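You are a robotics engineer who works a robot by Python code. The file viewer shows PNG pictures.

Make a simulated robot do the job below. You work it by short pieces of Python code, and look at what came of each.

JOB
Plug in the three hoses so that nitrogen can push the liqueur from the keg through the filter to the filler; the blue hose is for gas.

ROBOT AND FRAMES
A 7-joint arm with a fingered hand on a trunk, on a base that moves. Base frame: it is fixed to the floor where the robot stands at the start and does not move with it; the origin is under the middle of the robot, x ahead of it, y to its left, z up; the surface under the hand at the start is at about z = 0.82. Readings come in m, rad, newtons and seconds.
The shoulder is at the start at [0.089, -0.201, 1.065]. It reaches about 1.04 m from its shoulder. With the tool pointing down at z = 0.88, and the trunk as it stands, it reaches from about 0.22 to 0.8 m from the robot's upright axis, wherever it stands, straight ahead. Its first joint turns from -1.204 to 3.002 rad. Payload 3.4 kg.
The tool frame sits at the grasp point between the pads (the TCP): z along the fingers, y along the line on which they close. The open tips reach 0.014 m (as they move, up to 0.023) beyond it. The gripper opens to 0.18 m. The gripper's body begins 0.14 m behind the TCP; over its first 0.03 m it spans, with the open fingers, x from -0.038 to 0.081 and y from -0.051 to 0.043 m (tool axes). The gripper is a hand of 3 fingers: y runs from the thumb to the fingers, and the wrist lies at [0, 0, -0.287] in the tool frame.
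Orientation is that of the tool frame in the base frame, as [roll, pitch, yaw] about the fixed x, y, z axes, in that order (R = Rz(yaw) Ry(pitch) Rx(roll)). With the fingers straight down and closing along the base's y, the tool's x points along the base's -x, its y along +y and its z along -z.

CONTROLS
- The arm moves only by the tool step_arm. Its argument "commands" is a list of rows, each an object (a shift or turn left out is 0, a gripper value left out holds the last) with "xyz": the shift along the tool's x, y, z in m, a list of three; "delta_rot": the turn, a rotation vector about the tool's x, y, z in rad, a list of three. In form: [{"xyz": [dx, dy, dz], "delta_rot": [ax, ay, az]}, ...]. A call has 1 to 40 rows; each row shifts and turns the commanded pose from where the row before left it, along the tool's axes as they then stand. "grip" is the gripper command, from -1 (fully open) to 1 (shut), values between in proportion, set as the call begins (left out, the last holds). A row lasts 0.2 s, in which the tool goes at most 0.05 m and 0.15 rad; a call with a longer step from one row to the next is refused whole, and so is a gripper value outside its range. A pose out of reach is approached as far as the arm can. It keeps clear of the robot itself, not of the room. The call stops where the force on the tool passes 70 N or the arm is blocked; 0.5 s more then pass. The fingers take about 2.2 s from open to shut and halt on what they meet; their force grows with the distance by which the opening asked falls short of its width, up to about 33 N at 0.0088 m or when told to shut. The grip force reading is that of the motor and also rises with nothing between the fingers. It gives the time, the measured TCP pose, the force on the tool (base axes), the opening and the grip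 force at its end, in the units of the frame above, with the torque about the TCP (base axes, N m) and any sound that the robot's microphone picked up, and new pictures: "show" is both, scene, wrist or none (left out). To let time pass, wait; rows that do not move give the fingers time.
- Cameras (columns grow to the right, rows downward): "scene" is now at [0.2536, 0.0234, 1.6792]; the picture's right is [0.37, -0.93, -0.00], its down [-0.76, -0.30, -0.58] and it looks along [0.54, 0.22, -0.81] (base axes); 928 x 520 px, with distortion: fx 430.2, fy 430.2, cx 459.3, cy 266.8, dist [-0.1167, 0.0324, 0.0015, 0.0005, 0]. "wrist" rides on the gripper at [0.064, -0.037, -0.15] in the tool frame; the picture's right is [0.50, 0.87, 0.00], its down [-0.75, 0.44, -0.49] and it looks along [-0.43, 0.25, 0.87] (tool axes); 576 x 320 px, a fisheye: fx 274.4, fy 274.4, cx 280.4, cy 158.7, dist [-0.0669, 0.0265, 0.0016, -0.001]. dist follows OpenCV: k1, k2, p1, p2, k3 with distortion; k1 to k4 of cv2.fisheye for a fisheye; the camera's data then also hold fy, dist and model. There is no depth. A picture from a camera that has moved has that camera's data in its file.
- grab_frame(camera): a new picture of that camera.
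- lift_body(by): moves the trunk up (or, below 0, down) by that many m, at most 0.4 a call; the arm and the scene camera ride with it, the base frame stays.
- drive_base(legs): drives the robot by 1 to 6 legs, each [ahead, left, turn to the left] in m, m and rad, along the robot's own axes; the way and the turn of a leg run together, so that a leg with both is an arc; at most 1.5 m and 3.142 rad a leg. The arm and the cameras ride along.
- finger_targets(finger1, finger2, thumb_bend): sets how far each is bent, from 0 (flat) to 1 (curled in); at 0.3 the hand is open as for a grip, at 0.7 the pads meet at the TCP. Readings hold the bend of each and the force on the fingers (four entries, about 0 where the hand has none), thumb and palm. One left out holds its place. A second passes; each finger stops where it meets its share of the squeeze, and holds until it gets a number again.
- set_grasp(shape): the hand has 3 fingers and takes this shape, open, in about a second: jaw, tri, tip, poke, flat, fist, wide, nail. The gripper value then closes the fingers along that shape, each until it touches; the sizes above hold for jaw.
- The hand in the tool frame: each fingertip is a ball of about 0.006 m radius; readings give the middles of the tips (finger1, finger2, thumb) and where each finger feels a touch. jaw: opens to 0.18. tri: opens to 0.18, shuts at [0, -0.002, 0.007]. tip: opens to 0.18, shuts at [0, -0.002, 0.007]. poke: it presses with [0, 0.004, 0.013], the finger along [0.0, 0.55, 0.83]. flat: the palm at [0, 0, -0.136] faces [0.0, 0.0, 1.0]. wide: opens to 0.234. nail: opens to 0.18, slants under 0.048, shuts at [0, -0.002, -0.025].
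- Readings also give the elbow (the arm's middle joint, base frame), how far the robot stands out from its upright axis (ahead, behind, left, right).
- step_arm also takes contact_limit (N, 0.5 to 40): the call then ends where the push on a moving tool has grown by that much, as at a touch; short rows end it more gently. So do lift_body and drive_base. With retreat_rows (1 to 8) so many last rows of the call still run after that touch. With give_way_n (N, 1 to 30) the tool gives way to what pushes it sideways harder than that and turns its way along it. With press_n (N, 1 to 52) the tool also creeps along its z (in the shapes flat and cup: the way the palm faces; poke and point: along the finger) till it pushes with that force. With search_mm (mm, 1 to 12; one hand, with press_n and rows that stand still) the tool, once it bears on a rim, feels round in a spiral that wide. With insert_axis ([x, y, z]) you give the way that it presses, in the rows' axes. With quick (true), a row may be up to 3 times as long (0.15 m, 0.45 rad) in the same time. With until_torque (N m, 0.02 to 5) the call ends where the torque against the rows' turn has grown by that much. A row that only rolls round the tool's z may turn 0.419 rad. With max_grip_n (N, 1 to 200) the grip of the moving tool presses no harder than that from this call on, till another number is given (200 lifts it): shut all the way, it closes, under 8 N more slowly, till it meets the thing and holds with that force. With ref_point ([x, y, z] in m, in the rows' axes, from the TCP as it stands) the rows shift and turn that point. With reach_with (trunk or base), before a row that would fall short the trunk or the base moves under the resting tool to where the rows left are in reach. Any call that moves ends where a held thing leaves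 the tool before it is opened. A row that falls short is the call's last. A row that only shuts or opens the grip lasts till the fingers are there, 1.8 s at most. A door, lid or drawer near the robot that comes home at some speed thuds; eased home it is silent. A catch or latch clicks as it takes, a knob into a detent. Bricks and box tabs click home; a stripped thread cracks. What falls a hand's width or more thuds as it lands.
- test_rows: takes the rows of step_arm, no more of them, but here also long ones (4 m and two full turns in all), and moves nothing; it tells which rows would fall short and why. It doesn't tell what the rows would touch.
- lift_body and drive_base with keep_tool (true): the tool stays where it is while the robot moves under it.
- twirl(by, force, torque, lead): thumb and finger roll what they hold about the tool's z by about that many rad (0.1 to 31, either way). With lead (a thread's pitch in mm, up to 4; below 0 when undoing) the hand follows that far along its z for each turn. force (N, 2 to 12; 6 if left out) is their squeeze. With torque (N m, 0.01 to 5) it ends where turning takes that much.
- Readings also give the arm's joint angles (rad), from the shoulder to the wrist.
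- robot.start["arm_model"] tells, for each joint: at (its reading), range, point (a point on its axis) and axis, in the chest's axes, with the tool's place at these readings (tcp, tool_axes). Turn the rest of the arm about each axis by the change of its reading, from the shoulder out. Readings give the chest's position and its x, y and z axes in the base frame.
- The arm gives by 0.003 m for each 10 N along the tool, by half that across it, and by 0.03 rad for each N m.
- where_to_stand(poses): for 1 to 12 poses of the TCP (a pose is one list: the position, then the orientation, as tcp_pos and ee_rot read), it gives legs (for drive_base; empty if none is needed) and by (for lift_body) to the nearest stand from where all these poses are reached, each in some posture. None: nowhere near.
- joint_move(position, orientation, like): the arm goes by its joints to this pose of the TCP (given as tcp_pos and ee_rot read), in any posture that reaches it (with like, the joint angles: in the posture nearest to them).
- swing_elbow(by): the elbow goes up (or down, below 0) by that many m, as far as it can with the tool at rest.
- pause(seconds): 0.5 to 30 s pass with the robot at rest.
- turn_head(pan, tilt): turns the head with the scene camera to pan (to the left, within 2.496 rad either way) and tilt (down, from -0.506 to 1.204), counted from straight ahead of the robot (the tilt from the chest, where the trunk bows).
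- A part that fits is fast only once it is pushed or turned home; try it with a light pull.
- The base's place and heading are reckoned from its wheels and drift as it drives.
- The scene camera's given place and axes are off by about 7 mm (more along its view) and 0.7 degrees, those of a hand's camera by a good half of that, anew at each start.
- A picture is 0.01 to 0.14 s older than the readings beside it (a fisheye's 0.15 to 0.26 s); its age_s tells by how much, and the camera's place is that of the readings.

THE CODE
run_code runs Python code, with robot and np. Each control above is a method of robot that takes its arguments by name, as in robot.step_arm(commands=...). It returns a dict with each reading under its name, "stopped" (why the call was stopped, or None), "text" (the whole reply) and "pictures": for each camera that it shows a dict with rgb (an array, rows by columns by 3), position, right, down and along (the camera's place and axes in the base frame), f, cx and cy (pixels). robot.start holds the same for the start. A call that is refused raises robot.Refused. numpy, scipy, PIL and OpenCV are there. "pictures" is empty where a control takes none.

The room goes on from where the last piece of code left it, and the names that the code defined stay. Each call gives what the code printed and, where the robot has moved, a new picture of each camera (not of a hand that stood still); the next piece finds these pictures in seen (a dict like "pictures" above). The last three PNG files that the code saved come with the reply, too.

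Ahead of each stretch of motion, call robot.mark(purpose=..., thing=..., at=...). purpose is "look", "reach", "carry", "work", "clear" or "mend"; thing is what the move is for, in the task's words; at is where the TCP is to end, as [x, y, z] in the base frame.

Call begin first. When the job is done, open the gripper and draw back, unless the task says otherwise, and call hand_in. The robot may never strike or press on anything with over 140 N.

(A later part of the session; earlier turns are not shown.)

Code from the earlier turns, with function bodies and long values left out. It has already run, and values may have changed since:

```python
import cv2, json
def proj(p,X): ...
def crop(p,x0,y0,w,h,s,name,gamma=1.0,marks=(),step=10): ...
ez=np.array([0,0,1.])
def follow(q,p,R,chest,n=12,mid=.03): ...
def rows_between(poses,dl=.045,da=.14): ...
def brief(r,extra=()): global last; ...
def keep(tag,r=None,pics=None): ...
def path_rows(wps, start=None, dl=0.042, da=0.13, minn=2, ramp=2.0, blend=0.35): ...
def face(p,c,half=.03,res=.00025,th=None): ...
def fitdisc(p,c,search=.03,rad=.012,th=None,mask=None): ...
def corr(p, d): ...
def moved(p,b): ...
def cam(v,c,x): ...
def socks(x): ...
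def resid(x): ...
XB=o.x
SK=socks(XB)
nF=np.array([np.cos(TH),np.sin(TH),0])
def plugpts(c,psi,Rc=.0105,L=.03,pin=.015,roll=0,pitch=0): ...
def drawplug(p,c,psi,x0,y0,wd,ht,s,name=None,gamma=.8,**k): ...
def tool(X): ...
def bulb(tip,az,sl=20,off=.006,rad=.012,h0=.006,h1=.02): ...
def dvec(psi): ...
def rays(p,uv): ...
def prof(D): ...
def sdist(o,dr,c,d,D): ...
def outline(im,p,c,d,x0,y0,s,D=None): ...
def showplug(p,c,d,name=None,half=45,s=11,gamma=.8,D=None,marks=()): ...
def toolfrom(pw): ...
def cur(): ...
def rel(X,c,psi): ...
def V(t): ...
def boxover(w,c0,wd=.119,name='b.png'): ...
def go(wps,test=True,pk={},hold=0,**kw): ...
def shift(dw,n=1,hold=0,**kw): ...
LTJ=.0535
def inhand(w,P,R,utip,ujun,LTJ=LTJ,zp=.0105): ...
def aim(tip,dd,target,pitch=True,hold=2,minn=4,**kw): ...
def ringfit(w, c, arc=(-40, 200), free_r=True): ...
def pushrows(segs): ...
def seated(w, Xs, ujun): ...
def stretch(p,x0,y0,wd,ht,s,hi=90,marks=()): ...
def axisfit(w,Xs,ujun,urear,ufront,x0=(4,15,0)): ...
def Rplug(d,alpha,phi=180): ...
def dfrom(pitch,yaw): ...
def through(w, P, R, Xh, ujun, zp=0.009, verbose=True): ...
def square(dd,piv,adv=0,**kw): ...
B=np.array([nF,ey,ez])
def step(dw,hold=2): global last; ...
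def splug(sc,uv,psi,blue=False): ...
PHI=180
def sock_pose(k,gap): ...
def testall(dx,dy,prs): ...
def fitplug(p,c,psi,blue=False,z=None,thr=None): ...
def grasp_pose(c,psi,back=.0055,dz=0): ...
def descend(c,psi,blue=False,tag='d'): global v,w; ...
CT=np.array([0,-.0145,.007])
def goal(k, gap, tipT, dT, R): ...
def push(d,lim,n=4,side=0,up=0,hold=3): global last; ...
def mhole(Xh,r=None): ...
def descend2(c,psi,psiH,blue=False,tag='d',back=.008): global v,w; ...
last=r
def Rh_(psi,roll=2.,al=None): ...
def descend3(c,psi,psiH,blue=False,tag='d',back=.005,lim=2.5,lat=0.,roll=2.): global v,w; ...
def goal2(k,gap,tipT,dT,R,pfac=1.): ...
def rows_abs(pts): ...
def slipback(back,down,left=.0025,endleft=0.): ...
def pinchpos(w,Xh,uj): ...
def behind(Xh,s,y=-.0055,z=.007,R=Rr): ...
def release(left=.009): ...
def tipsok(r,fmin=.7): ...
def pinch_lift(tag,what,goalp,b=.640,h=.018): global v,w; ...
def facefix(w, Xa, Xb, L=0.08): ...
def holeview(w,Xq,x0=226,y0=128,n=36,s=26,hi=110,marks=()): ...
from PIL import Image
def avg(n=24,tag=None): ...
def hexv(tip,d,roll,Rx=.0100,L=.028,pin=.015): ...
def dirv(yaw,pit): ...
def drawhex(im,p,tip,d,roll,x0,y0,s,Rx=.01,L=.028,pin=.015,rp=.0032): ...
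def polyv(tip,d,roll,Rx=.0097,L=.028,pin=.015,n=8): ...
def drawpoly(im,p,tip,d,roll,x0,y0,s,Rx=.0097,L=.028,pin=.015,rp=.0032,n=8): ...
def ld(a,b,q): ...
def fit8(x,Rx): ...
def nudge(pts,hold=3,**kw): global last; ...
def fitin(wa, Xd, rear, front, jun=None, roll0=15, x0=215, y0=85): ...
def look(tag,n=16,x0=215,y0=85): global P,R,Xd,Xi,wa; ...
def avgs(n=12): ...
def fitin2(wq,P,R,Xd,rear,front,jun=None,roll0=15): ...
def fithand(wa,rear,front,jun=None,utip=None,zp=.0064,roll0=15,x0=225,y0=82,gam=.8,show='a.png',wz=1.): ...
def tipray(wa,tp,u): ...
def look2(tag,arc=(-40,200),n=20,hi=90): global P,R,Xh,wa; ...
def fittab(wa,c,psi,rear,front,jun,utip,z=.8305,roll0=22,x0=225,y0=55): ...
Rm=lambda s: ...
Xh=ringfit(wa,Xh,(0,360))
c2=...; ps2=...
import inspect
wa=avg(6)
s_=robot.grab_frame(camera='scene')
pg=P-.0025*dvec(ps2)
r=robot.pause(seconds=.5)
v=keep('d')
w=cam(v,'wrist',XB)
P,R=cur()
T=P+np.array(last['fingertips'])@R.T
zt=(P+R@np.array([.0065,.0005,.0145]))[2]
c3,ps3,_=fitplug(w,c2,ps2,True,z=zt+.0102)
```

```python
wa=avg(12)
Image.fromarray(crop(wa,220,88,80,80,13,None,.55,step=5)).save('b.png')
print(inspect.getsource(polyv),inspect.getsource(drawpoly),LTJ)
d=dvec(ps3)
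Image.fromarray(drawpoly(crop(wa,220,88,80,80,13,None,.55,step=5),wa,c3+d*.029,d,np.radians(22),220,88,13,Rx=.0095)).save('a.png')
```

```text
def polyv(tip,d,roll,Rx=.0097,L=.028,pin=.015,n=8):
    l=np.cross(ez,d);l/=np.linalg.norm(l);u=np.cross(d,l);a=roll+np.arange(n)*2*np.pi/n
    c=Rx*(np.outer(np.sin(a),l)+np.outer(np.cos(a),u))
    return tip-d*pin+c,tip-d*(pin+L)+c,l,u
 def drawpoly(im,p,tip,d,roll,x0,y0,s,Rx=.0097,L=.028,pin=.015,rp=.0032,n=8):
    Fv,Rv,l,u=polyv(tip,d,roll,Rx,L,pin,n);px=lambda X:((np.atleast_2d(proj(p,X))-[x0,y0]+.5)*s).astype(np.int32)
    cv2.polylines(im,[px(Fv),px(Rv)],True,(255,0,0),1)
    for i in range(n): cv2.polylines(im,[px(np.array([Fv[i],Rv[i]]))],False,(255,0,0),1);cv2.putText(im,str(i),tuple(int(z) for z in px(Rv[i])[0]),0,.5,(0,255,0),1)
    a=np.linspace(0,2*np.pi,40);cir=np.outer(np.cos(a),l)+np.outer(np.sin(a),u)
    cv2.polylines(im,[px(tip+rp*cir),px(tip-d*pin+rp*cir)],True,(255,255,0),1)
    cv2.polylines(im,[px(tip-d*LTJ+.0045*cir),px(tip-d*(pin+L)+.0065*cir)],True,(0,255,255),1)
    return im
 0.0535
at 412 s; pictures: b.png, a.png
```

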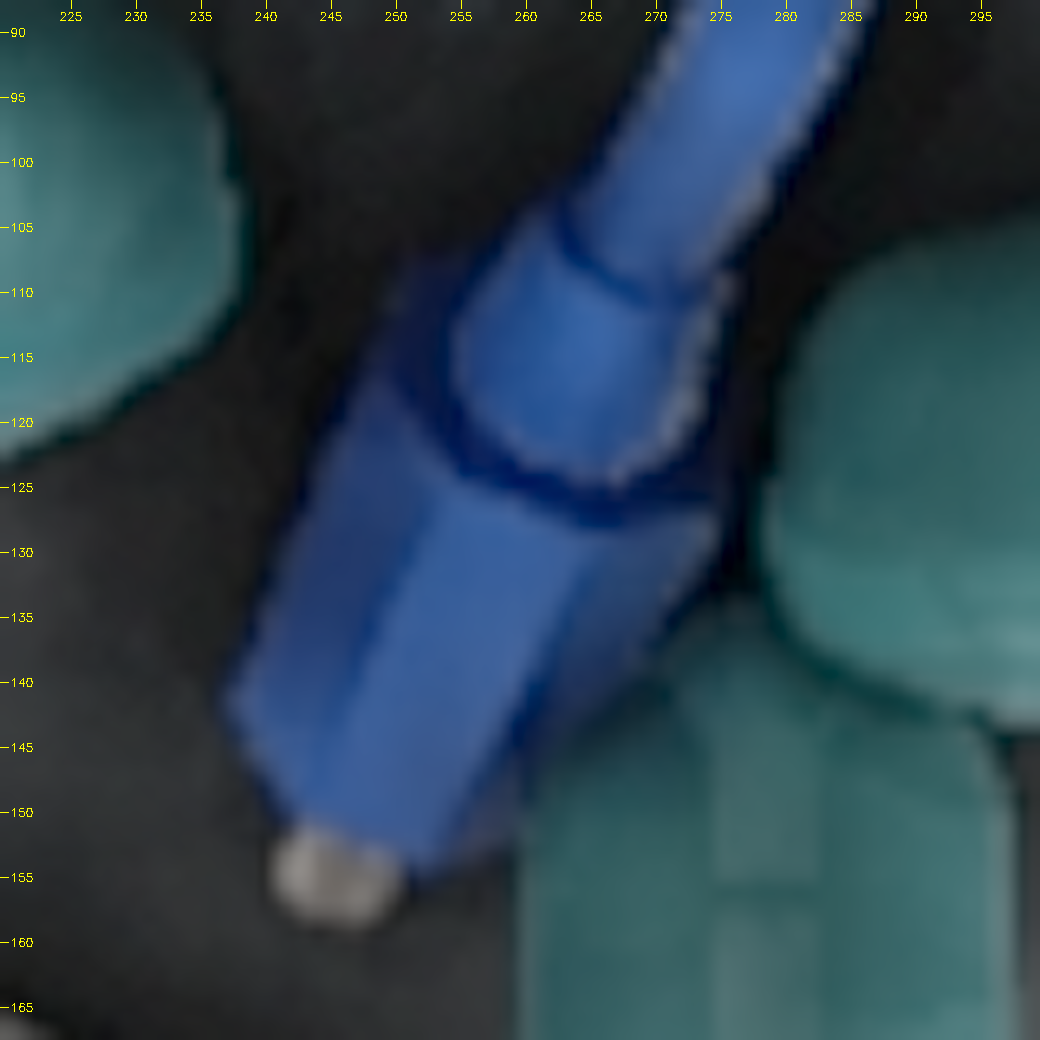

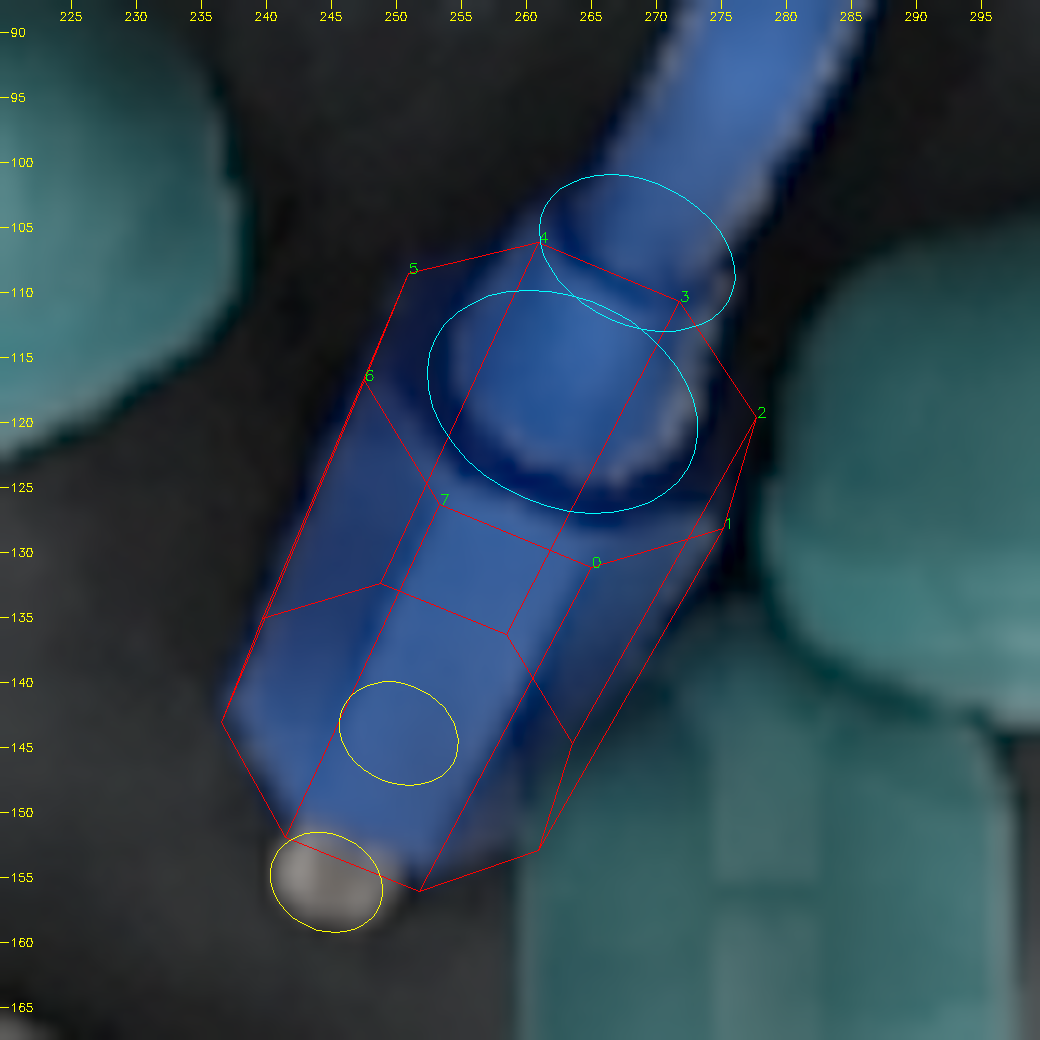

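```python
c4,ps4=fittab(wa,c3,ps3,{5:(250.8,107.5),6:(248.5,115.8),7:(254.3,124.6),0:(265.5,128.6),1:(274.7,126.6)},{6:(236.8,141.8),7:(242.5,150.6),0:(252.8,154.6)},(269,105.3),(245.3,154.7),z=.8299,x0=220,y0=88)
print(rel(T,c4,ps4))
```

```text
[737.0538 613.2928  10.5779  23.0197] 1.9964308236620376
[[-11.2799  17.893   -2.9285]
 [ -0.0312  15.6296   2.1048]
 [-10.5734 -22.4995  -3.5184]]
at 412 s; pictures: a.png
```

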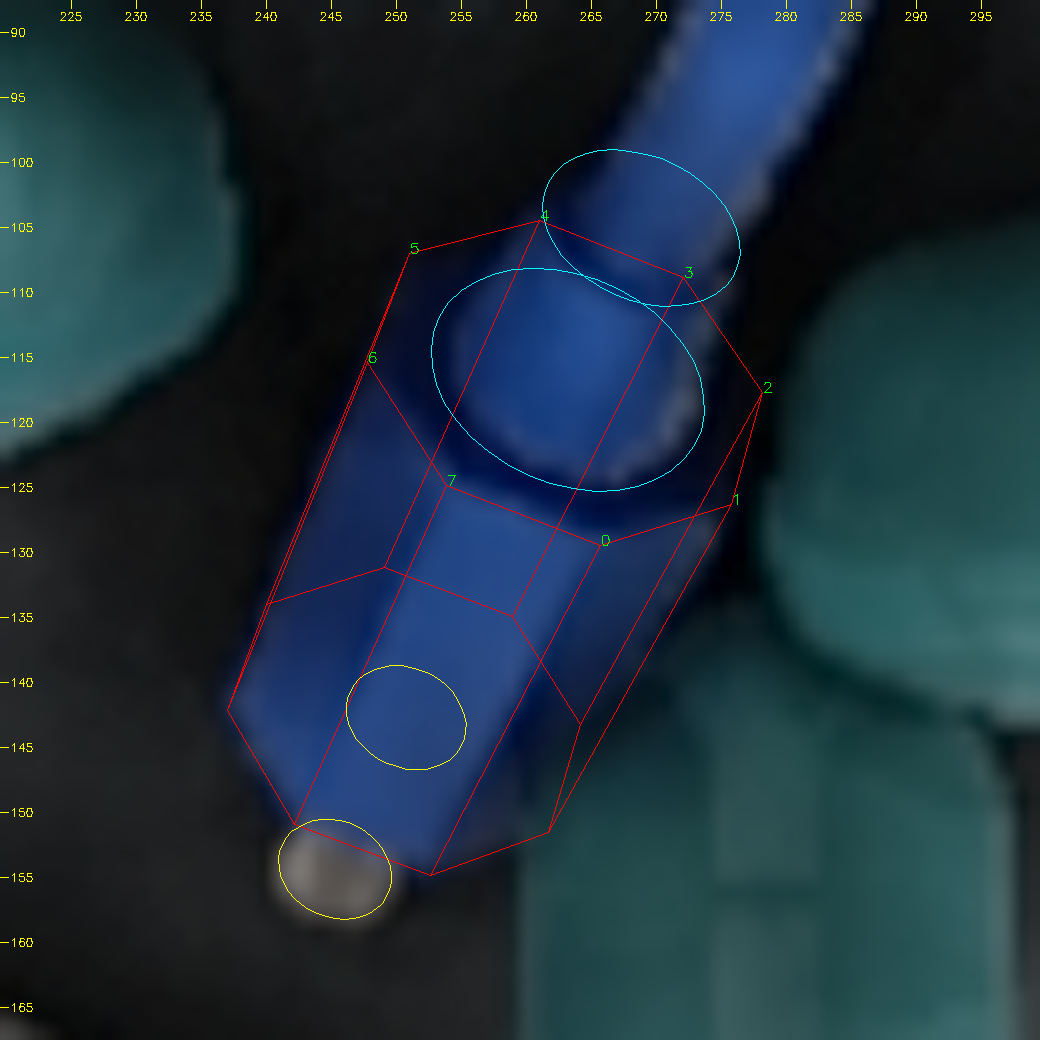

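```python
r=robot.finger_targets(thumb_bend=.664);brief(r);print(tipsok(r))
wa=avg(4)
Image.fromarray(crop(wa,225,88,80,80,13,None,.55,step=5)).save('b.png')
```

```text
{'stopped': None, 't': 413.0, 'tcp_pos': [0.7252, 0.6255, 0.837], 'ee_rot': [3.103, 0.455, -3.099], 'force': [-0.7, 1.1, 2.1], 'torque': [-0.04, -0.01, 0.03], 'finger_gap': 0.0093, 'gripper_force': 18.4, 'bend': [0.69, 0.69, 0.66], 'finger forces': [8.8, 10.7, 0.0, 0.0, 17.9, 0.0], 'fingertips': [[0.0047, 0.0056, 0.0086], [-0.0072, 0.0078, 0.0083], [0.0, -0.0182, 0.0095]], 'joint angles': [1.597, 0.086, -1.166, 1.497, -2.248, 1.742, 2.73]}
  + mean force [0.04, -0.02, 1.46]
  + touch [[0.005, 0.0033, 0.0077], [-0.0076, 0.0028, 0.0081], [-0.0005, -0.0136, 0.0093]]
True
at 413 s; pictures: scene, wrist, b.png
```

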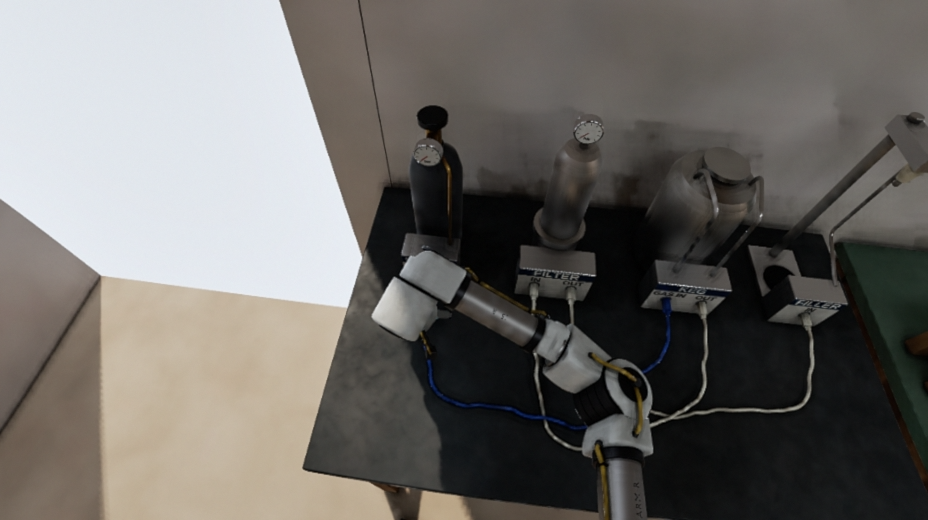

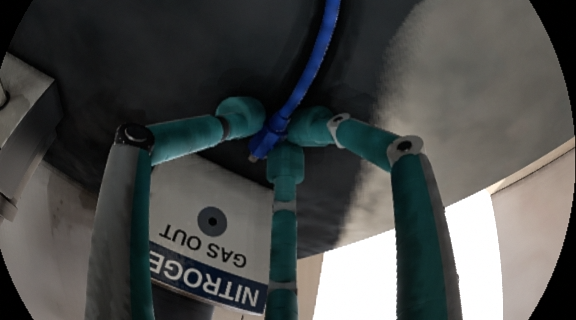

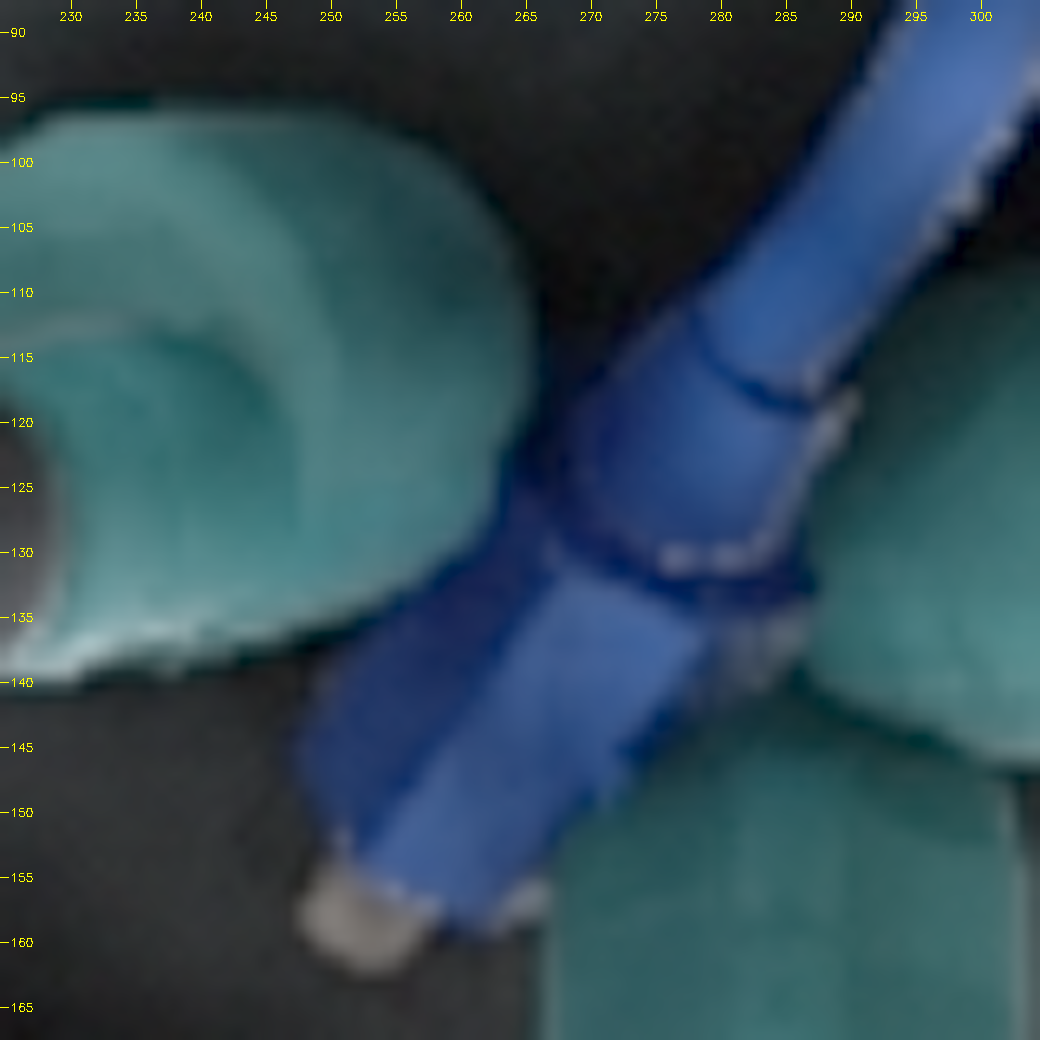

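```python
tp,dd,x=fithand(wa,{7:(268,131.5),0:(278.7,135.8),1:(287,134)},{6:(247.5,146),7:(252.3,154.3),0:(261.8,158.7)},(284,113),(252.7,158.3),zp=.0062,roll0=22,y0=88,wz=3)
P,R=cur();print(tp,(tp-P)@R,dd@R, 'barrel centre z',(tp-dd*.029)[2])
```

```text
tip-pinch,y,z,yaw rel,pitch,roll [37.5 -5.   6.3  3.3 -0.7 21.2] cost 2.44 yaw abs 5.6 tip px [253.2 157.5]
[0.7652 0.6255 0.8298] [-0.0333 -0.0028  0.0232] [-0.8897  0.0604  0.4526] barrel centre z 0.8301431507203012
at 413 s; pictures: a.png
```

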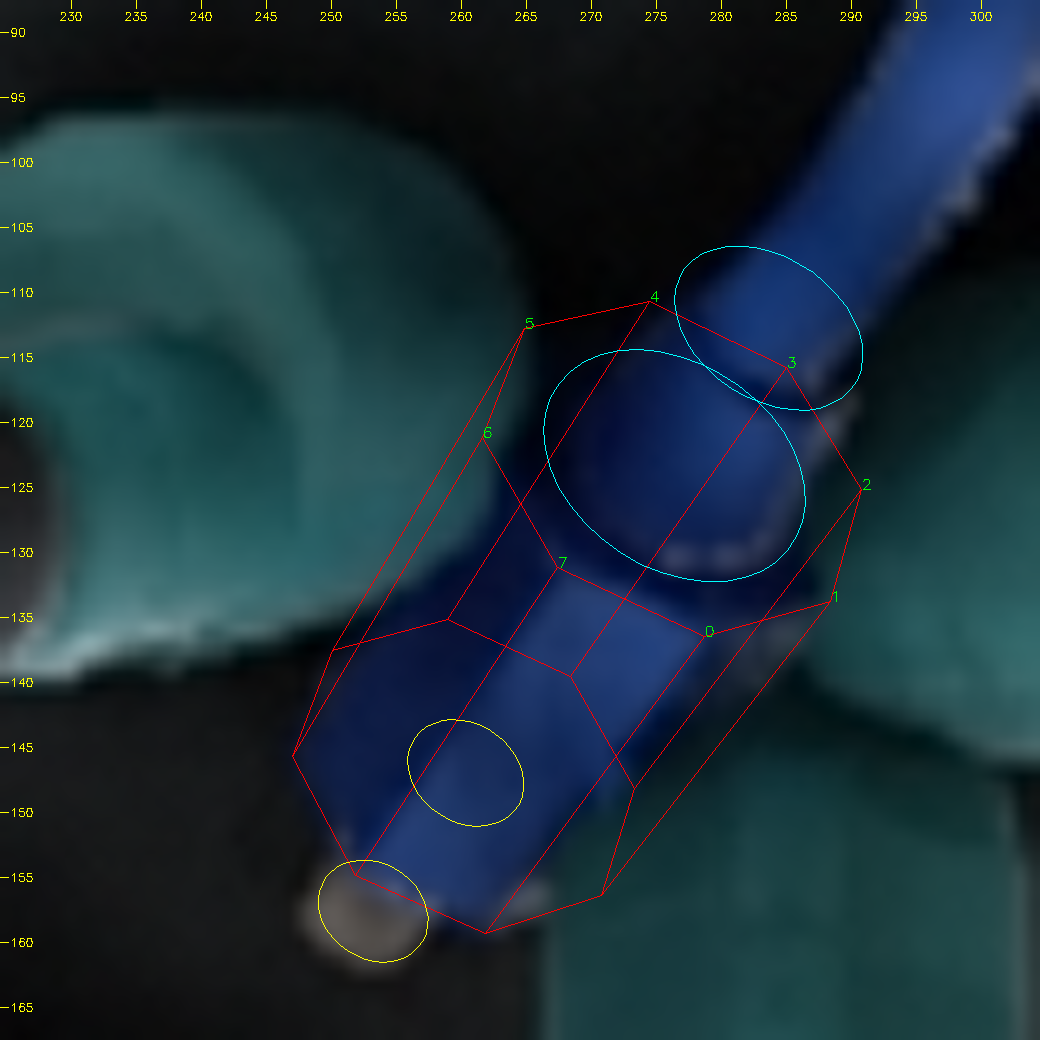

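```python
print(Xh)
SK['N2']=Xh.copy()
tipT=(tp-P)@R;dT=dd@R
pg,Rg_=goal2('N2',.012,tipT,dT,R,pfac=0)
robot.mark(purpose="carry",thing="blue hose plug to NITROGEN GAS OUT",at=[float(x) for x in pg])
r=go([(P+[0.002,0,.02],R),(pg-nF*.008,Rg_),(pg,Rg_)],pk=dict(dl=.011,da=.05,ramp=1),hold=2)
print(tipsok(r))
look2('n2a',n=6)
```

```text
[0.8043 0.619  0.8743]
{'stopped': None, 't': 414.8, 'tcp_pos': [0.7525, 0.6223, 0.8802], 'ee_rot': [3.097, 0.456, 3.088], 'force': [-0.4, -0.1, 0.0], 'torque': [-0.03, 0.02, 0.03], 'finger_gap': 0.0094, 'gripper_force': 18.5, 'bend': [0.69, 0.69, 0.66], 'finger forces': [7.9, 10.6, 0.0, 0.0, 18.0, 0.0], 'fingertips': [[0.006, 0.0069, 0.0086], [-0.0058, 0.0054, 0.0085], [0.0, -0.0182, 0.0095]], 'joint angles': [1.672, 0.042, -1.122, 1.375, -2.239, 1.784, 2.737]}
  + mean force [0.12, -0.35, -0.57]
  + touch [[0.0055, 0.0021, 0.008], [-0.0067, 0.003, 0.0084], [0.0005, -0.0143, 0.0096]]
  + joints allow a turn about the tool's z of [0.524, -5.76]
rows 7 err mm [ 0.1822 -0.3509 -0.2726] deg [0.3245 0.0135 0.0593]
True
ring [ 0.4666 -0.2765 11.9586] 40 inl 33 px [249.0816 164.5401]
ring [ 0.0522  0.072  11.9464] 40 inl 36 px [248.994  164.5903]
hole px [248.99 164.59] TCP-face [51.3 -4.5 -6.8]
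at 415 s; pictures: scene, wrist, a.png, b.png
```

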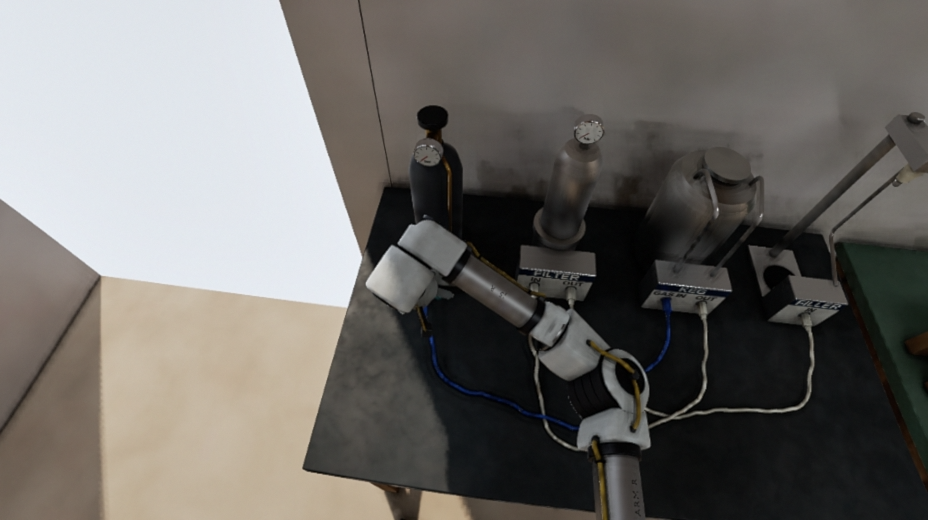

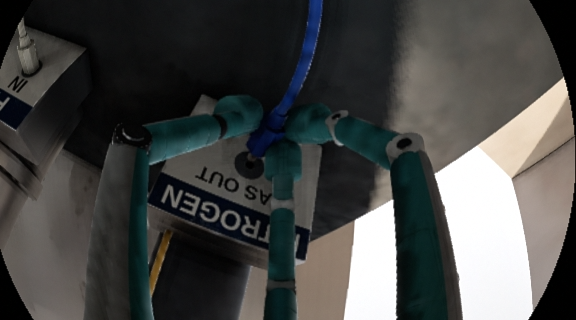

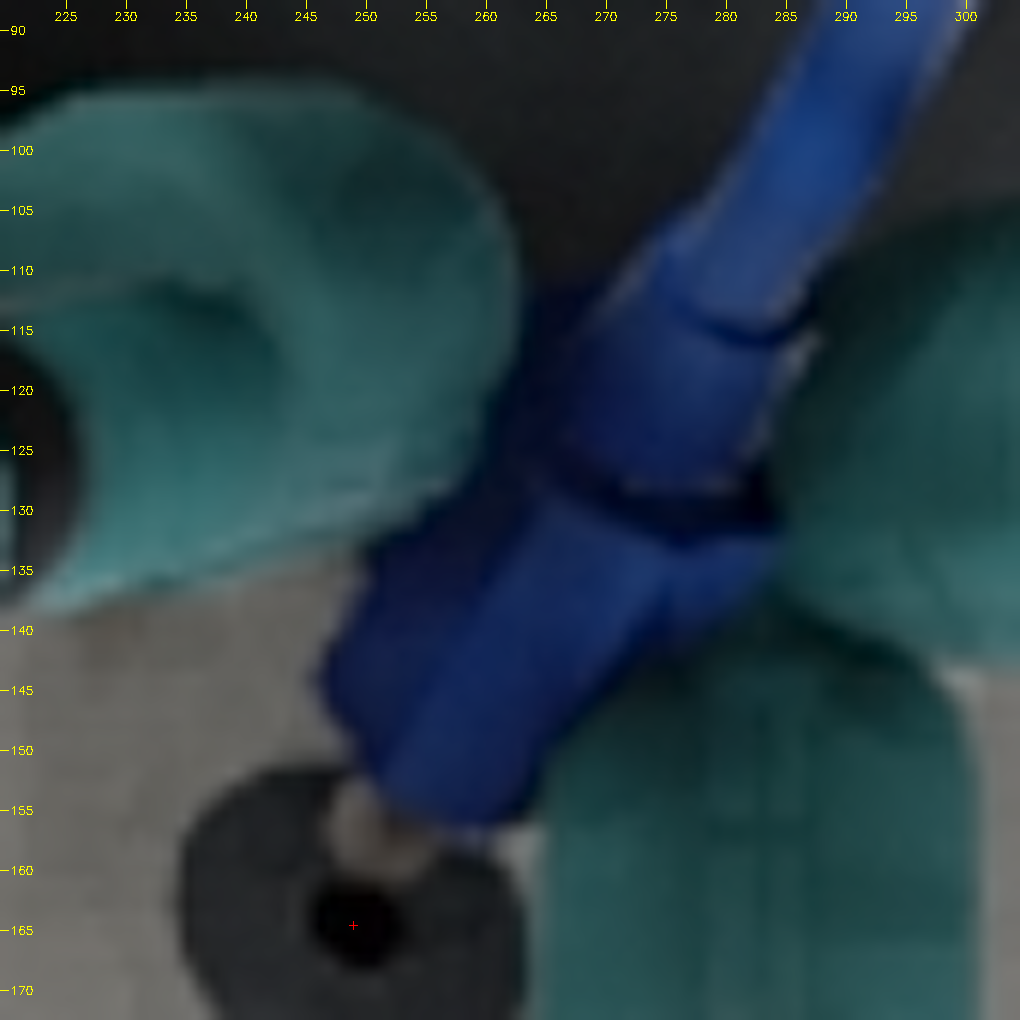

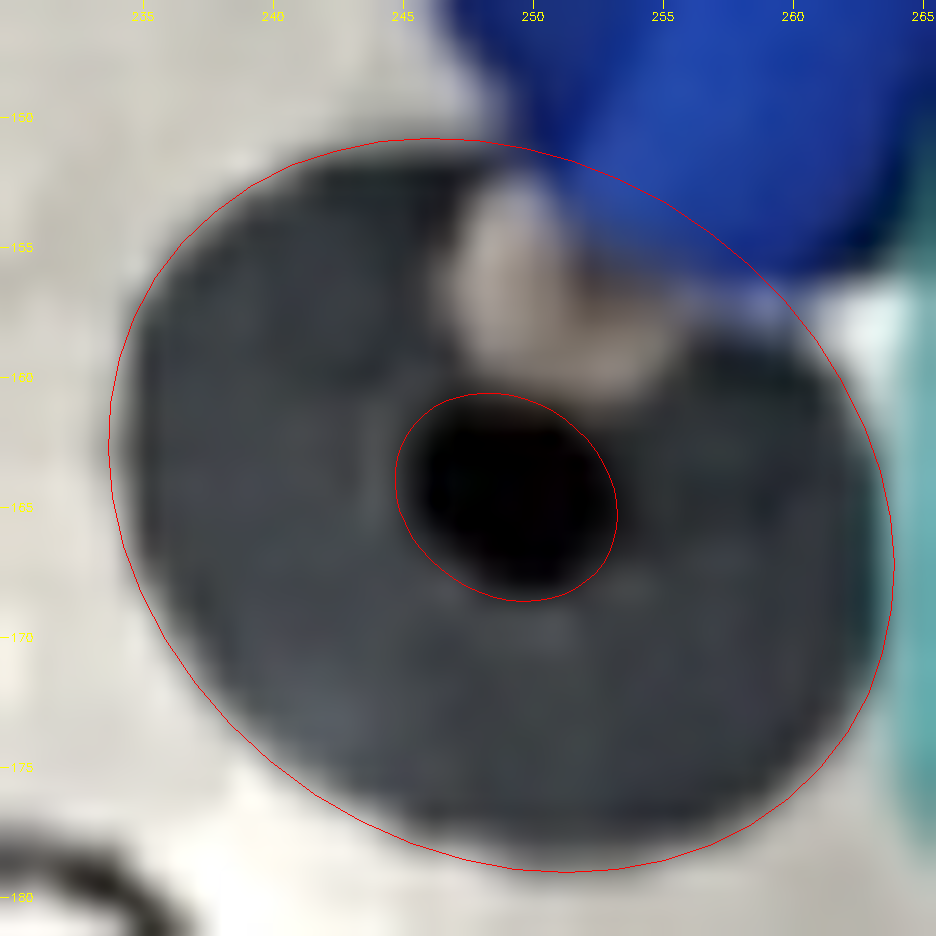

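```python
wa=avg(12);P,R=cur();print(P,Xh)
Image.fromarray(crop(wa,225,92,80,80,13,None,.5,step=5)).save('b.png')
tp,dd,x=fithand(wa,{7:(265,128.7),0:(275.6,133.2),1:(284.5,132)},{6:(246,144.3),7:(250.8,152.7),0:(260,156.6)},(281.3,110.2),(251.3,156.7),zp=.0062,roll0=22,y0=92,wz=3,gam=.5)
print((B@(tp-Xh)*1e3).round(1))
```

```text
[0.7529 0.6217 0.8808] [0.8044 0.6185 0.874 ]
tip-pinch,y,z,yaw rel,pitch,roll [36.6 -6.9  6.3  4.5 -0.8 19.3] cost 3.32 yaw abs 1.2 tip px [252.3 156.2]
[-12.4  -1.5   0.4]
at 415 s; pictures: b.png, a.png
```

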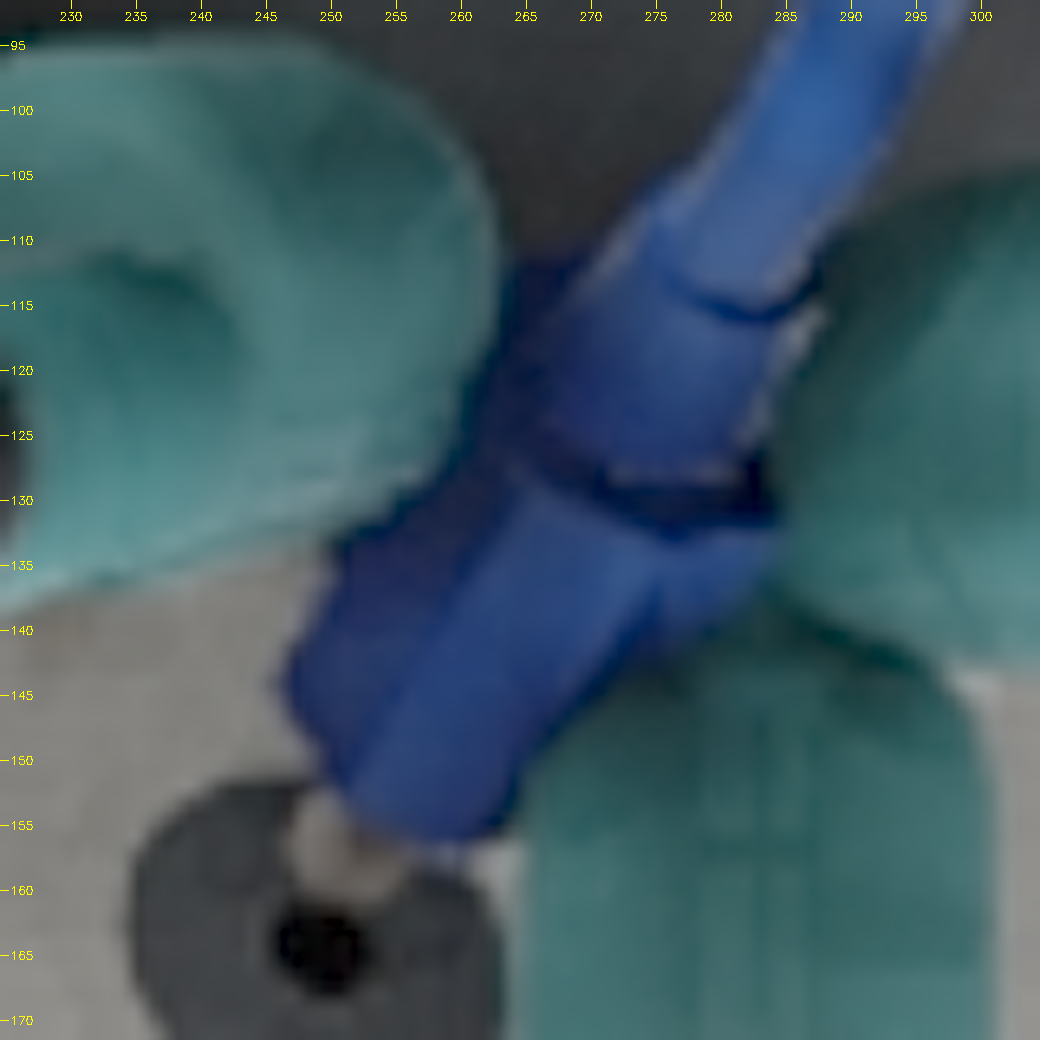

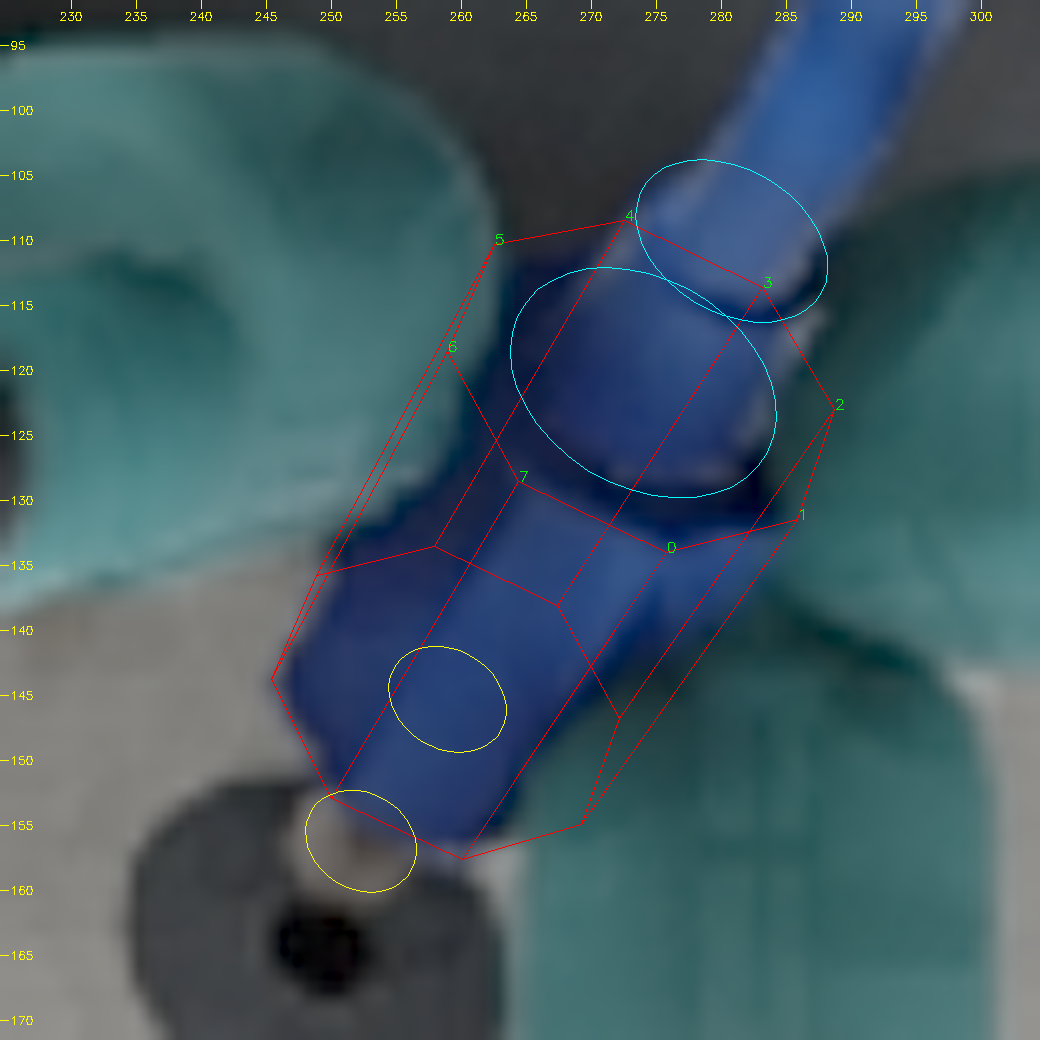

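```python
tip,dr=tipray(wa,tp,np.array([251.3,157.0]));print((B@(tip-Xh)*1e3).round(1),B@dr)
tgt=Xh-nF*.004-ez*.0004
robot.mark(purpose="carry",thing="blue hose plug to NITROGEN GAS OUT",at=[float(x) for x in P+tgt-tip])
r=aim(tip,dd,tgt,pitch=False,minn=3)
look2('n2b',arc=(-20,170),n=8)
print('expected tip px',proj(wa,tgt))
```

```text
[-11.8  -1.9   1. ] [ 0.8136  0.1264 -0.5675]
{'stopped': None, 't': 415.9, 'tcp_pos': [0.7602, 0.6248, 0.8787], 'ee_rot': [3.099, 0.454, 3.067], 'force': [-0.4, -0.7, -0.5], 'torque': [0.01, -0.02, 0.02], 'finger_gap': 0.0094, 'gripper_force': 18.5, 'bend': [0.69, 0.69, 0.66], 'finger forces': [7.9, 10.6, 0.1, 0.0, 18.0, 0.0], 'fingertips': [[0.006, 0.0069, 0.0086], [-0.0058, 0.0054, 0.0085], [0.0, -0.0182, 0.0095]], 'joint angles': [1.676, 0.024, -1.122, 1.333, -2.25, 1.775, 2.738]}
  + mean force [-0.33, 0.15, -0.24]
  + touch [[0.0061, 0.0016, 0.0076], [-0.0064, 0.0032, 0.0099], [0.0008, -0.0144, 0.0084]]
  + joints allow a turn about the tool's z of [0.524, -5.76]
rows 3 err mm [-0.6671  0.1046 -0.6745] deg [0.0074 0.105  0.0208]
ring [-1.5126 -1.9571 11.9271] 32 inl 28 px [250.063  161.1746]
ring [-0.0156  0.0414 11.9174] 32 inl 30 px [250.0684 161.2275]
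hole px [250.07 161.23] TCP-face [44.6 -6.5 -5.6]
expected tip px [249.219  159.4002]
at 416 s; pictures: scene, wrist, a.png, b.png
```

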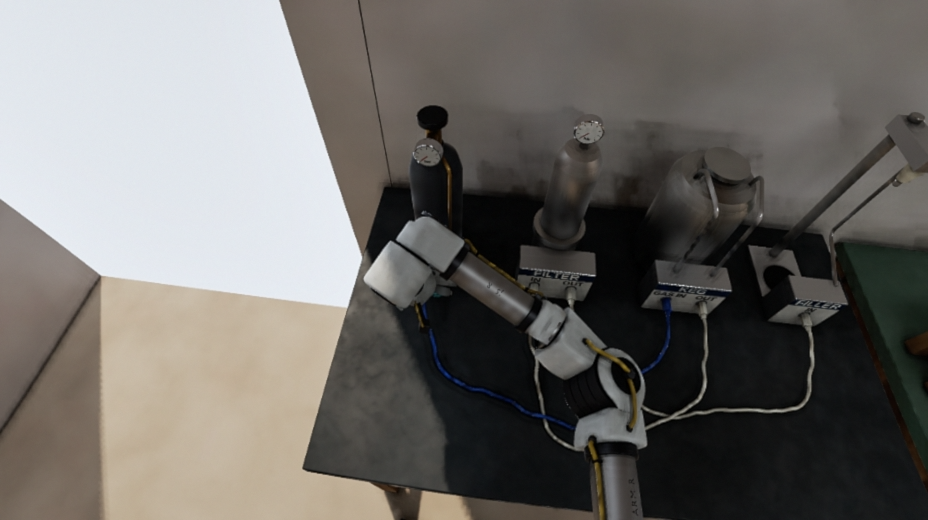

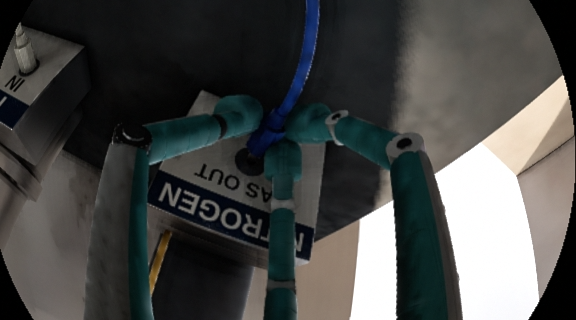

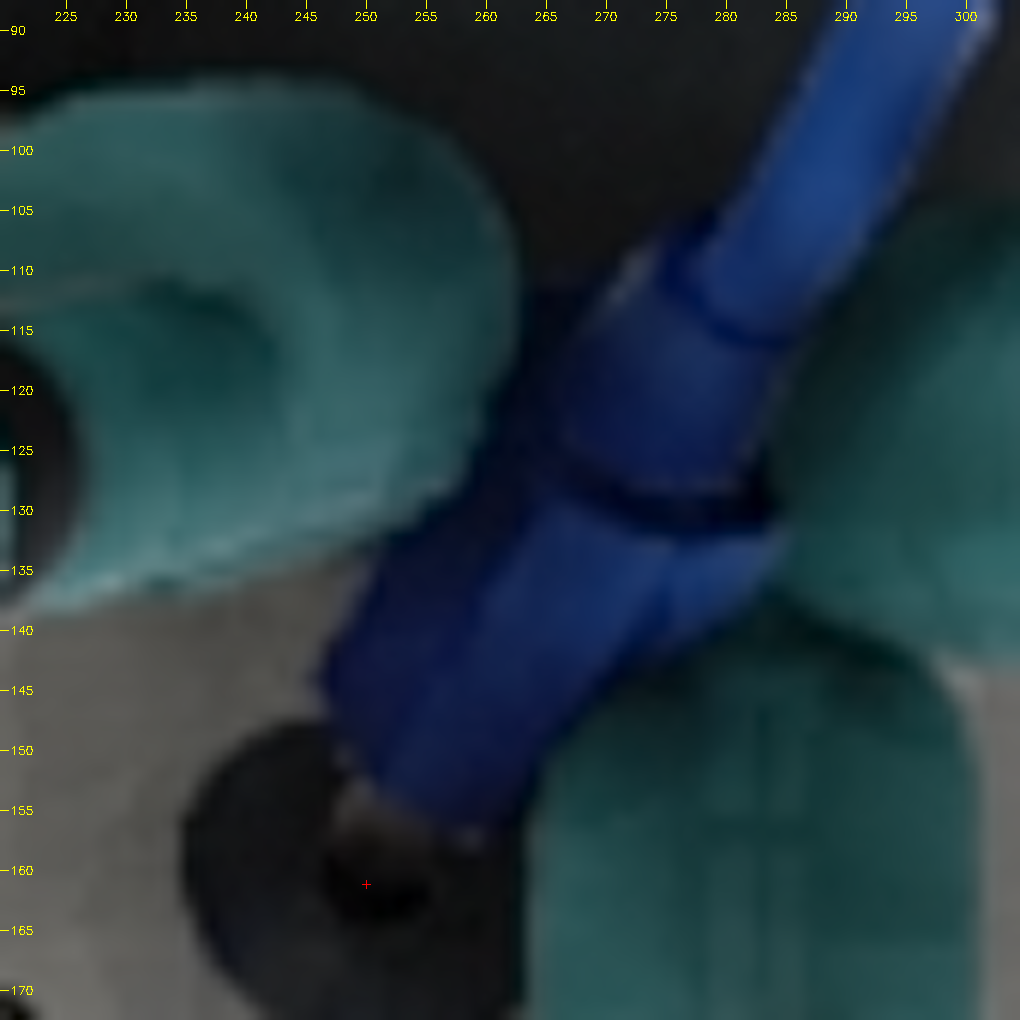

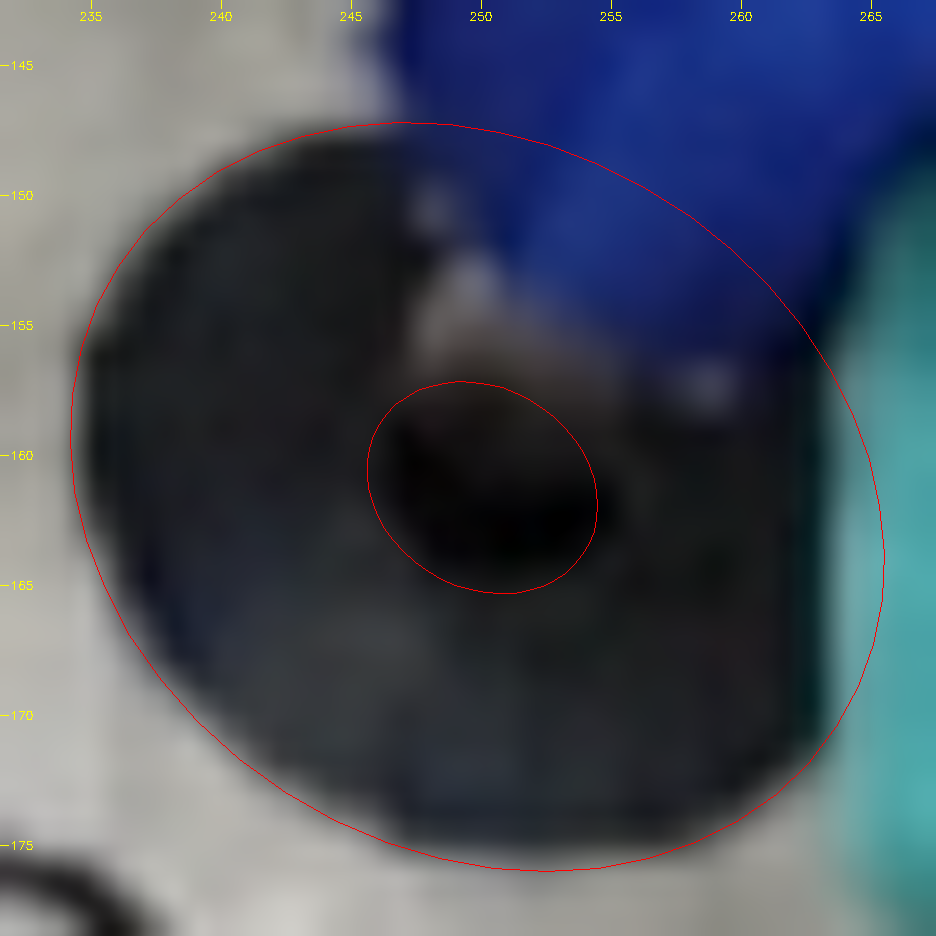

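```python
wa=avg(24);Xh=ringfit(wa,Xh,(-20,170));P,R=cur()
tp,dd,x=fithand(wa,{7:(265,128.7),0:(275.6,133.2),1:(284.5,132)},{6:(246,144.3),7:(250.8,152.7),0:(260,156.6)},(281.3,110.2),(251.3,156.7),zp=.0062,roll0=22,y0=92,wz=3,gam=.5)
tip,dr=tipray(wa,tp,np.array([251.3,157.0]));print((B@(tip-Xh)*1e3).round(1),(B@(tp-Xh)*1e3).round(1),B@dr,proj(wa,Xh))
for g in (3,4,5,6,7): print(g,proj(wa,Xh-nF*g*1e-3))
u=proj(wa,Xh)
Image.fromarray(holeview(wa,Xh,int(u[0])-18,int(u[1])-18,36,26,hi=55)).save('b.png')
```

```text
ring [-0.043  -0.0669 11.9665] 32 inl 30 px [250.1455 161.1767]
tip-pinch,y,z,yaw rel,pitch,roll [36.6 -6.9  6.3  4.5 -0.9 19.2] cost 3.32 yaw abs 0.1 tip px [252.3 156.2]
[-5.3 -0.8 -0.2] [-5.8 -0.4 -0.8] [ 0.8146  0.1108 -0.5693] [250.1455 161.1767]
3 [251.3716 159.1587]
4 [251.7875 158.4749]
5 [252.207  157.7854]
6 [252.6301 157.0903]
7 [253.057  156.3894]
at 416 s; pictures: a.png, b.png
```

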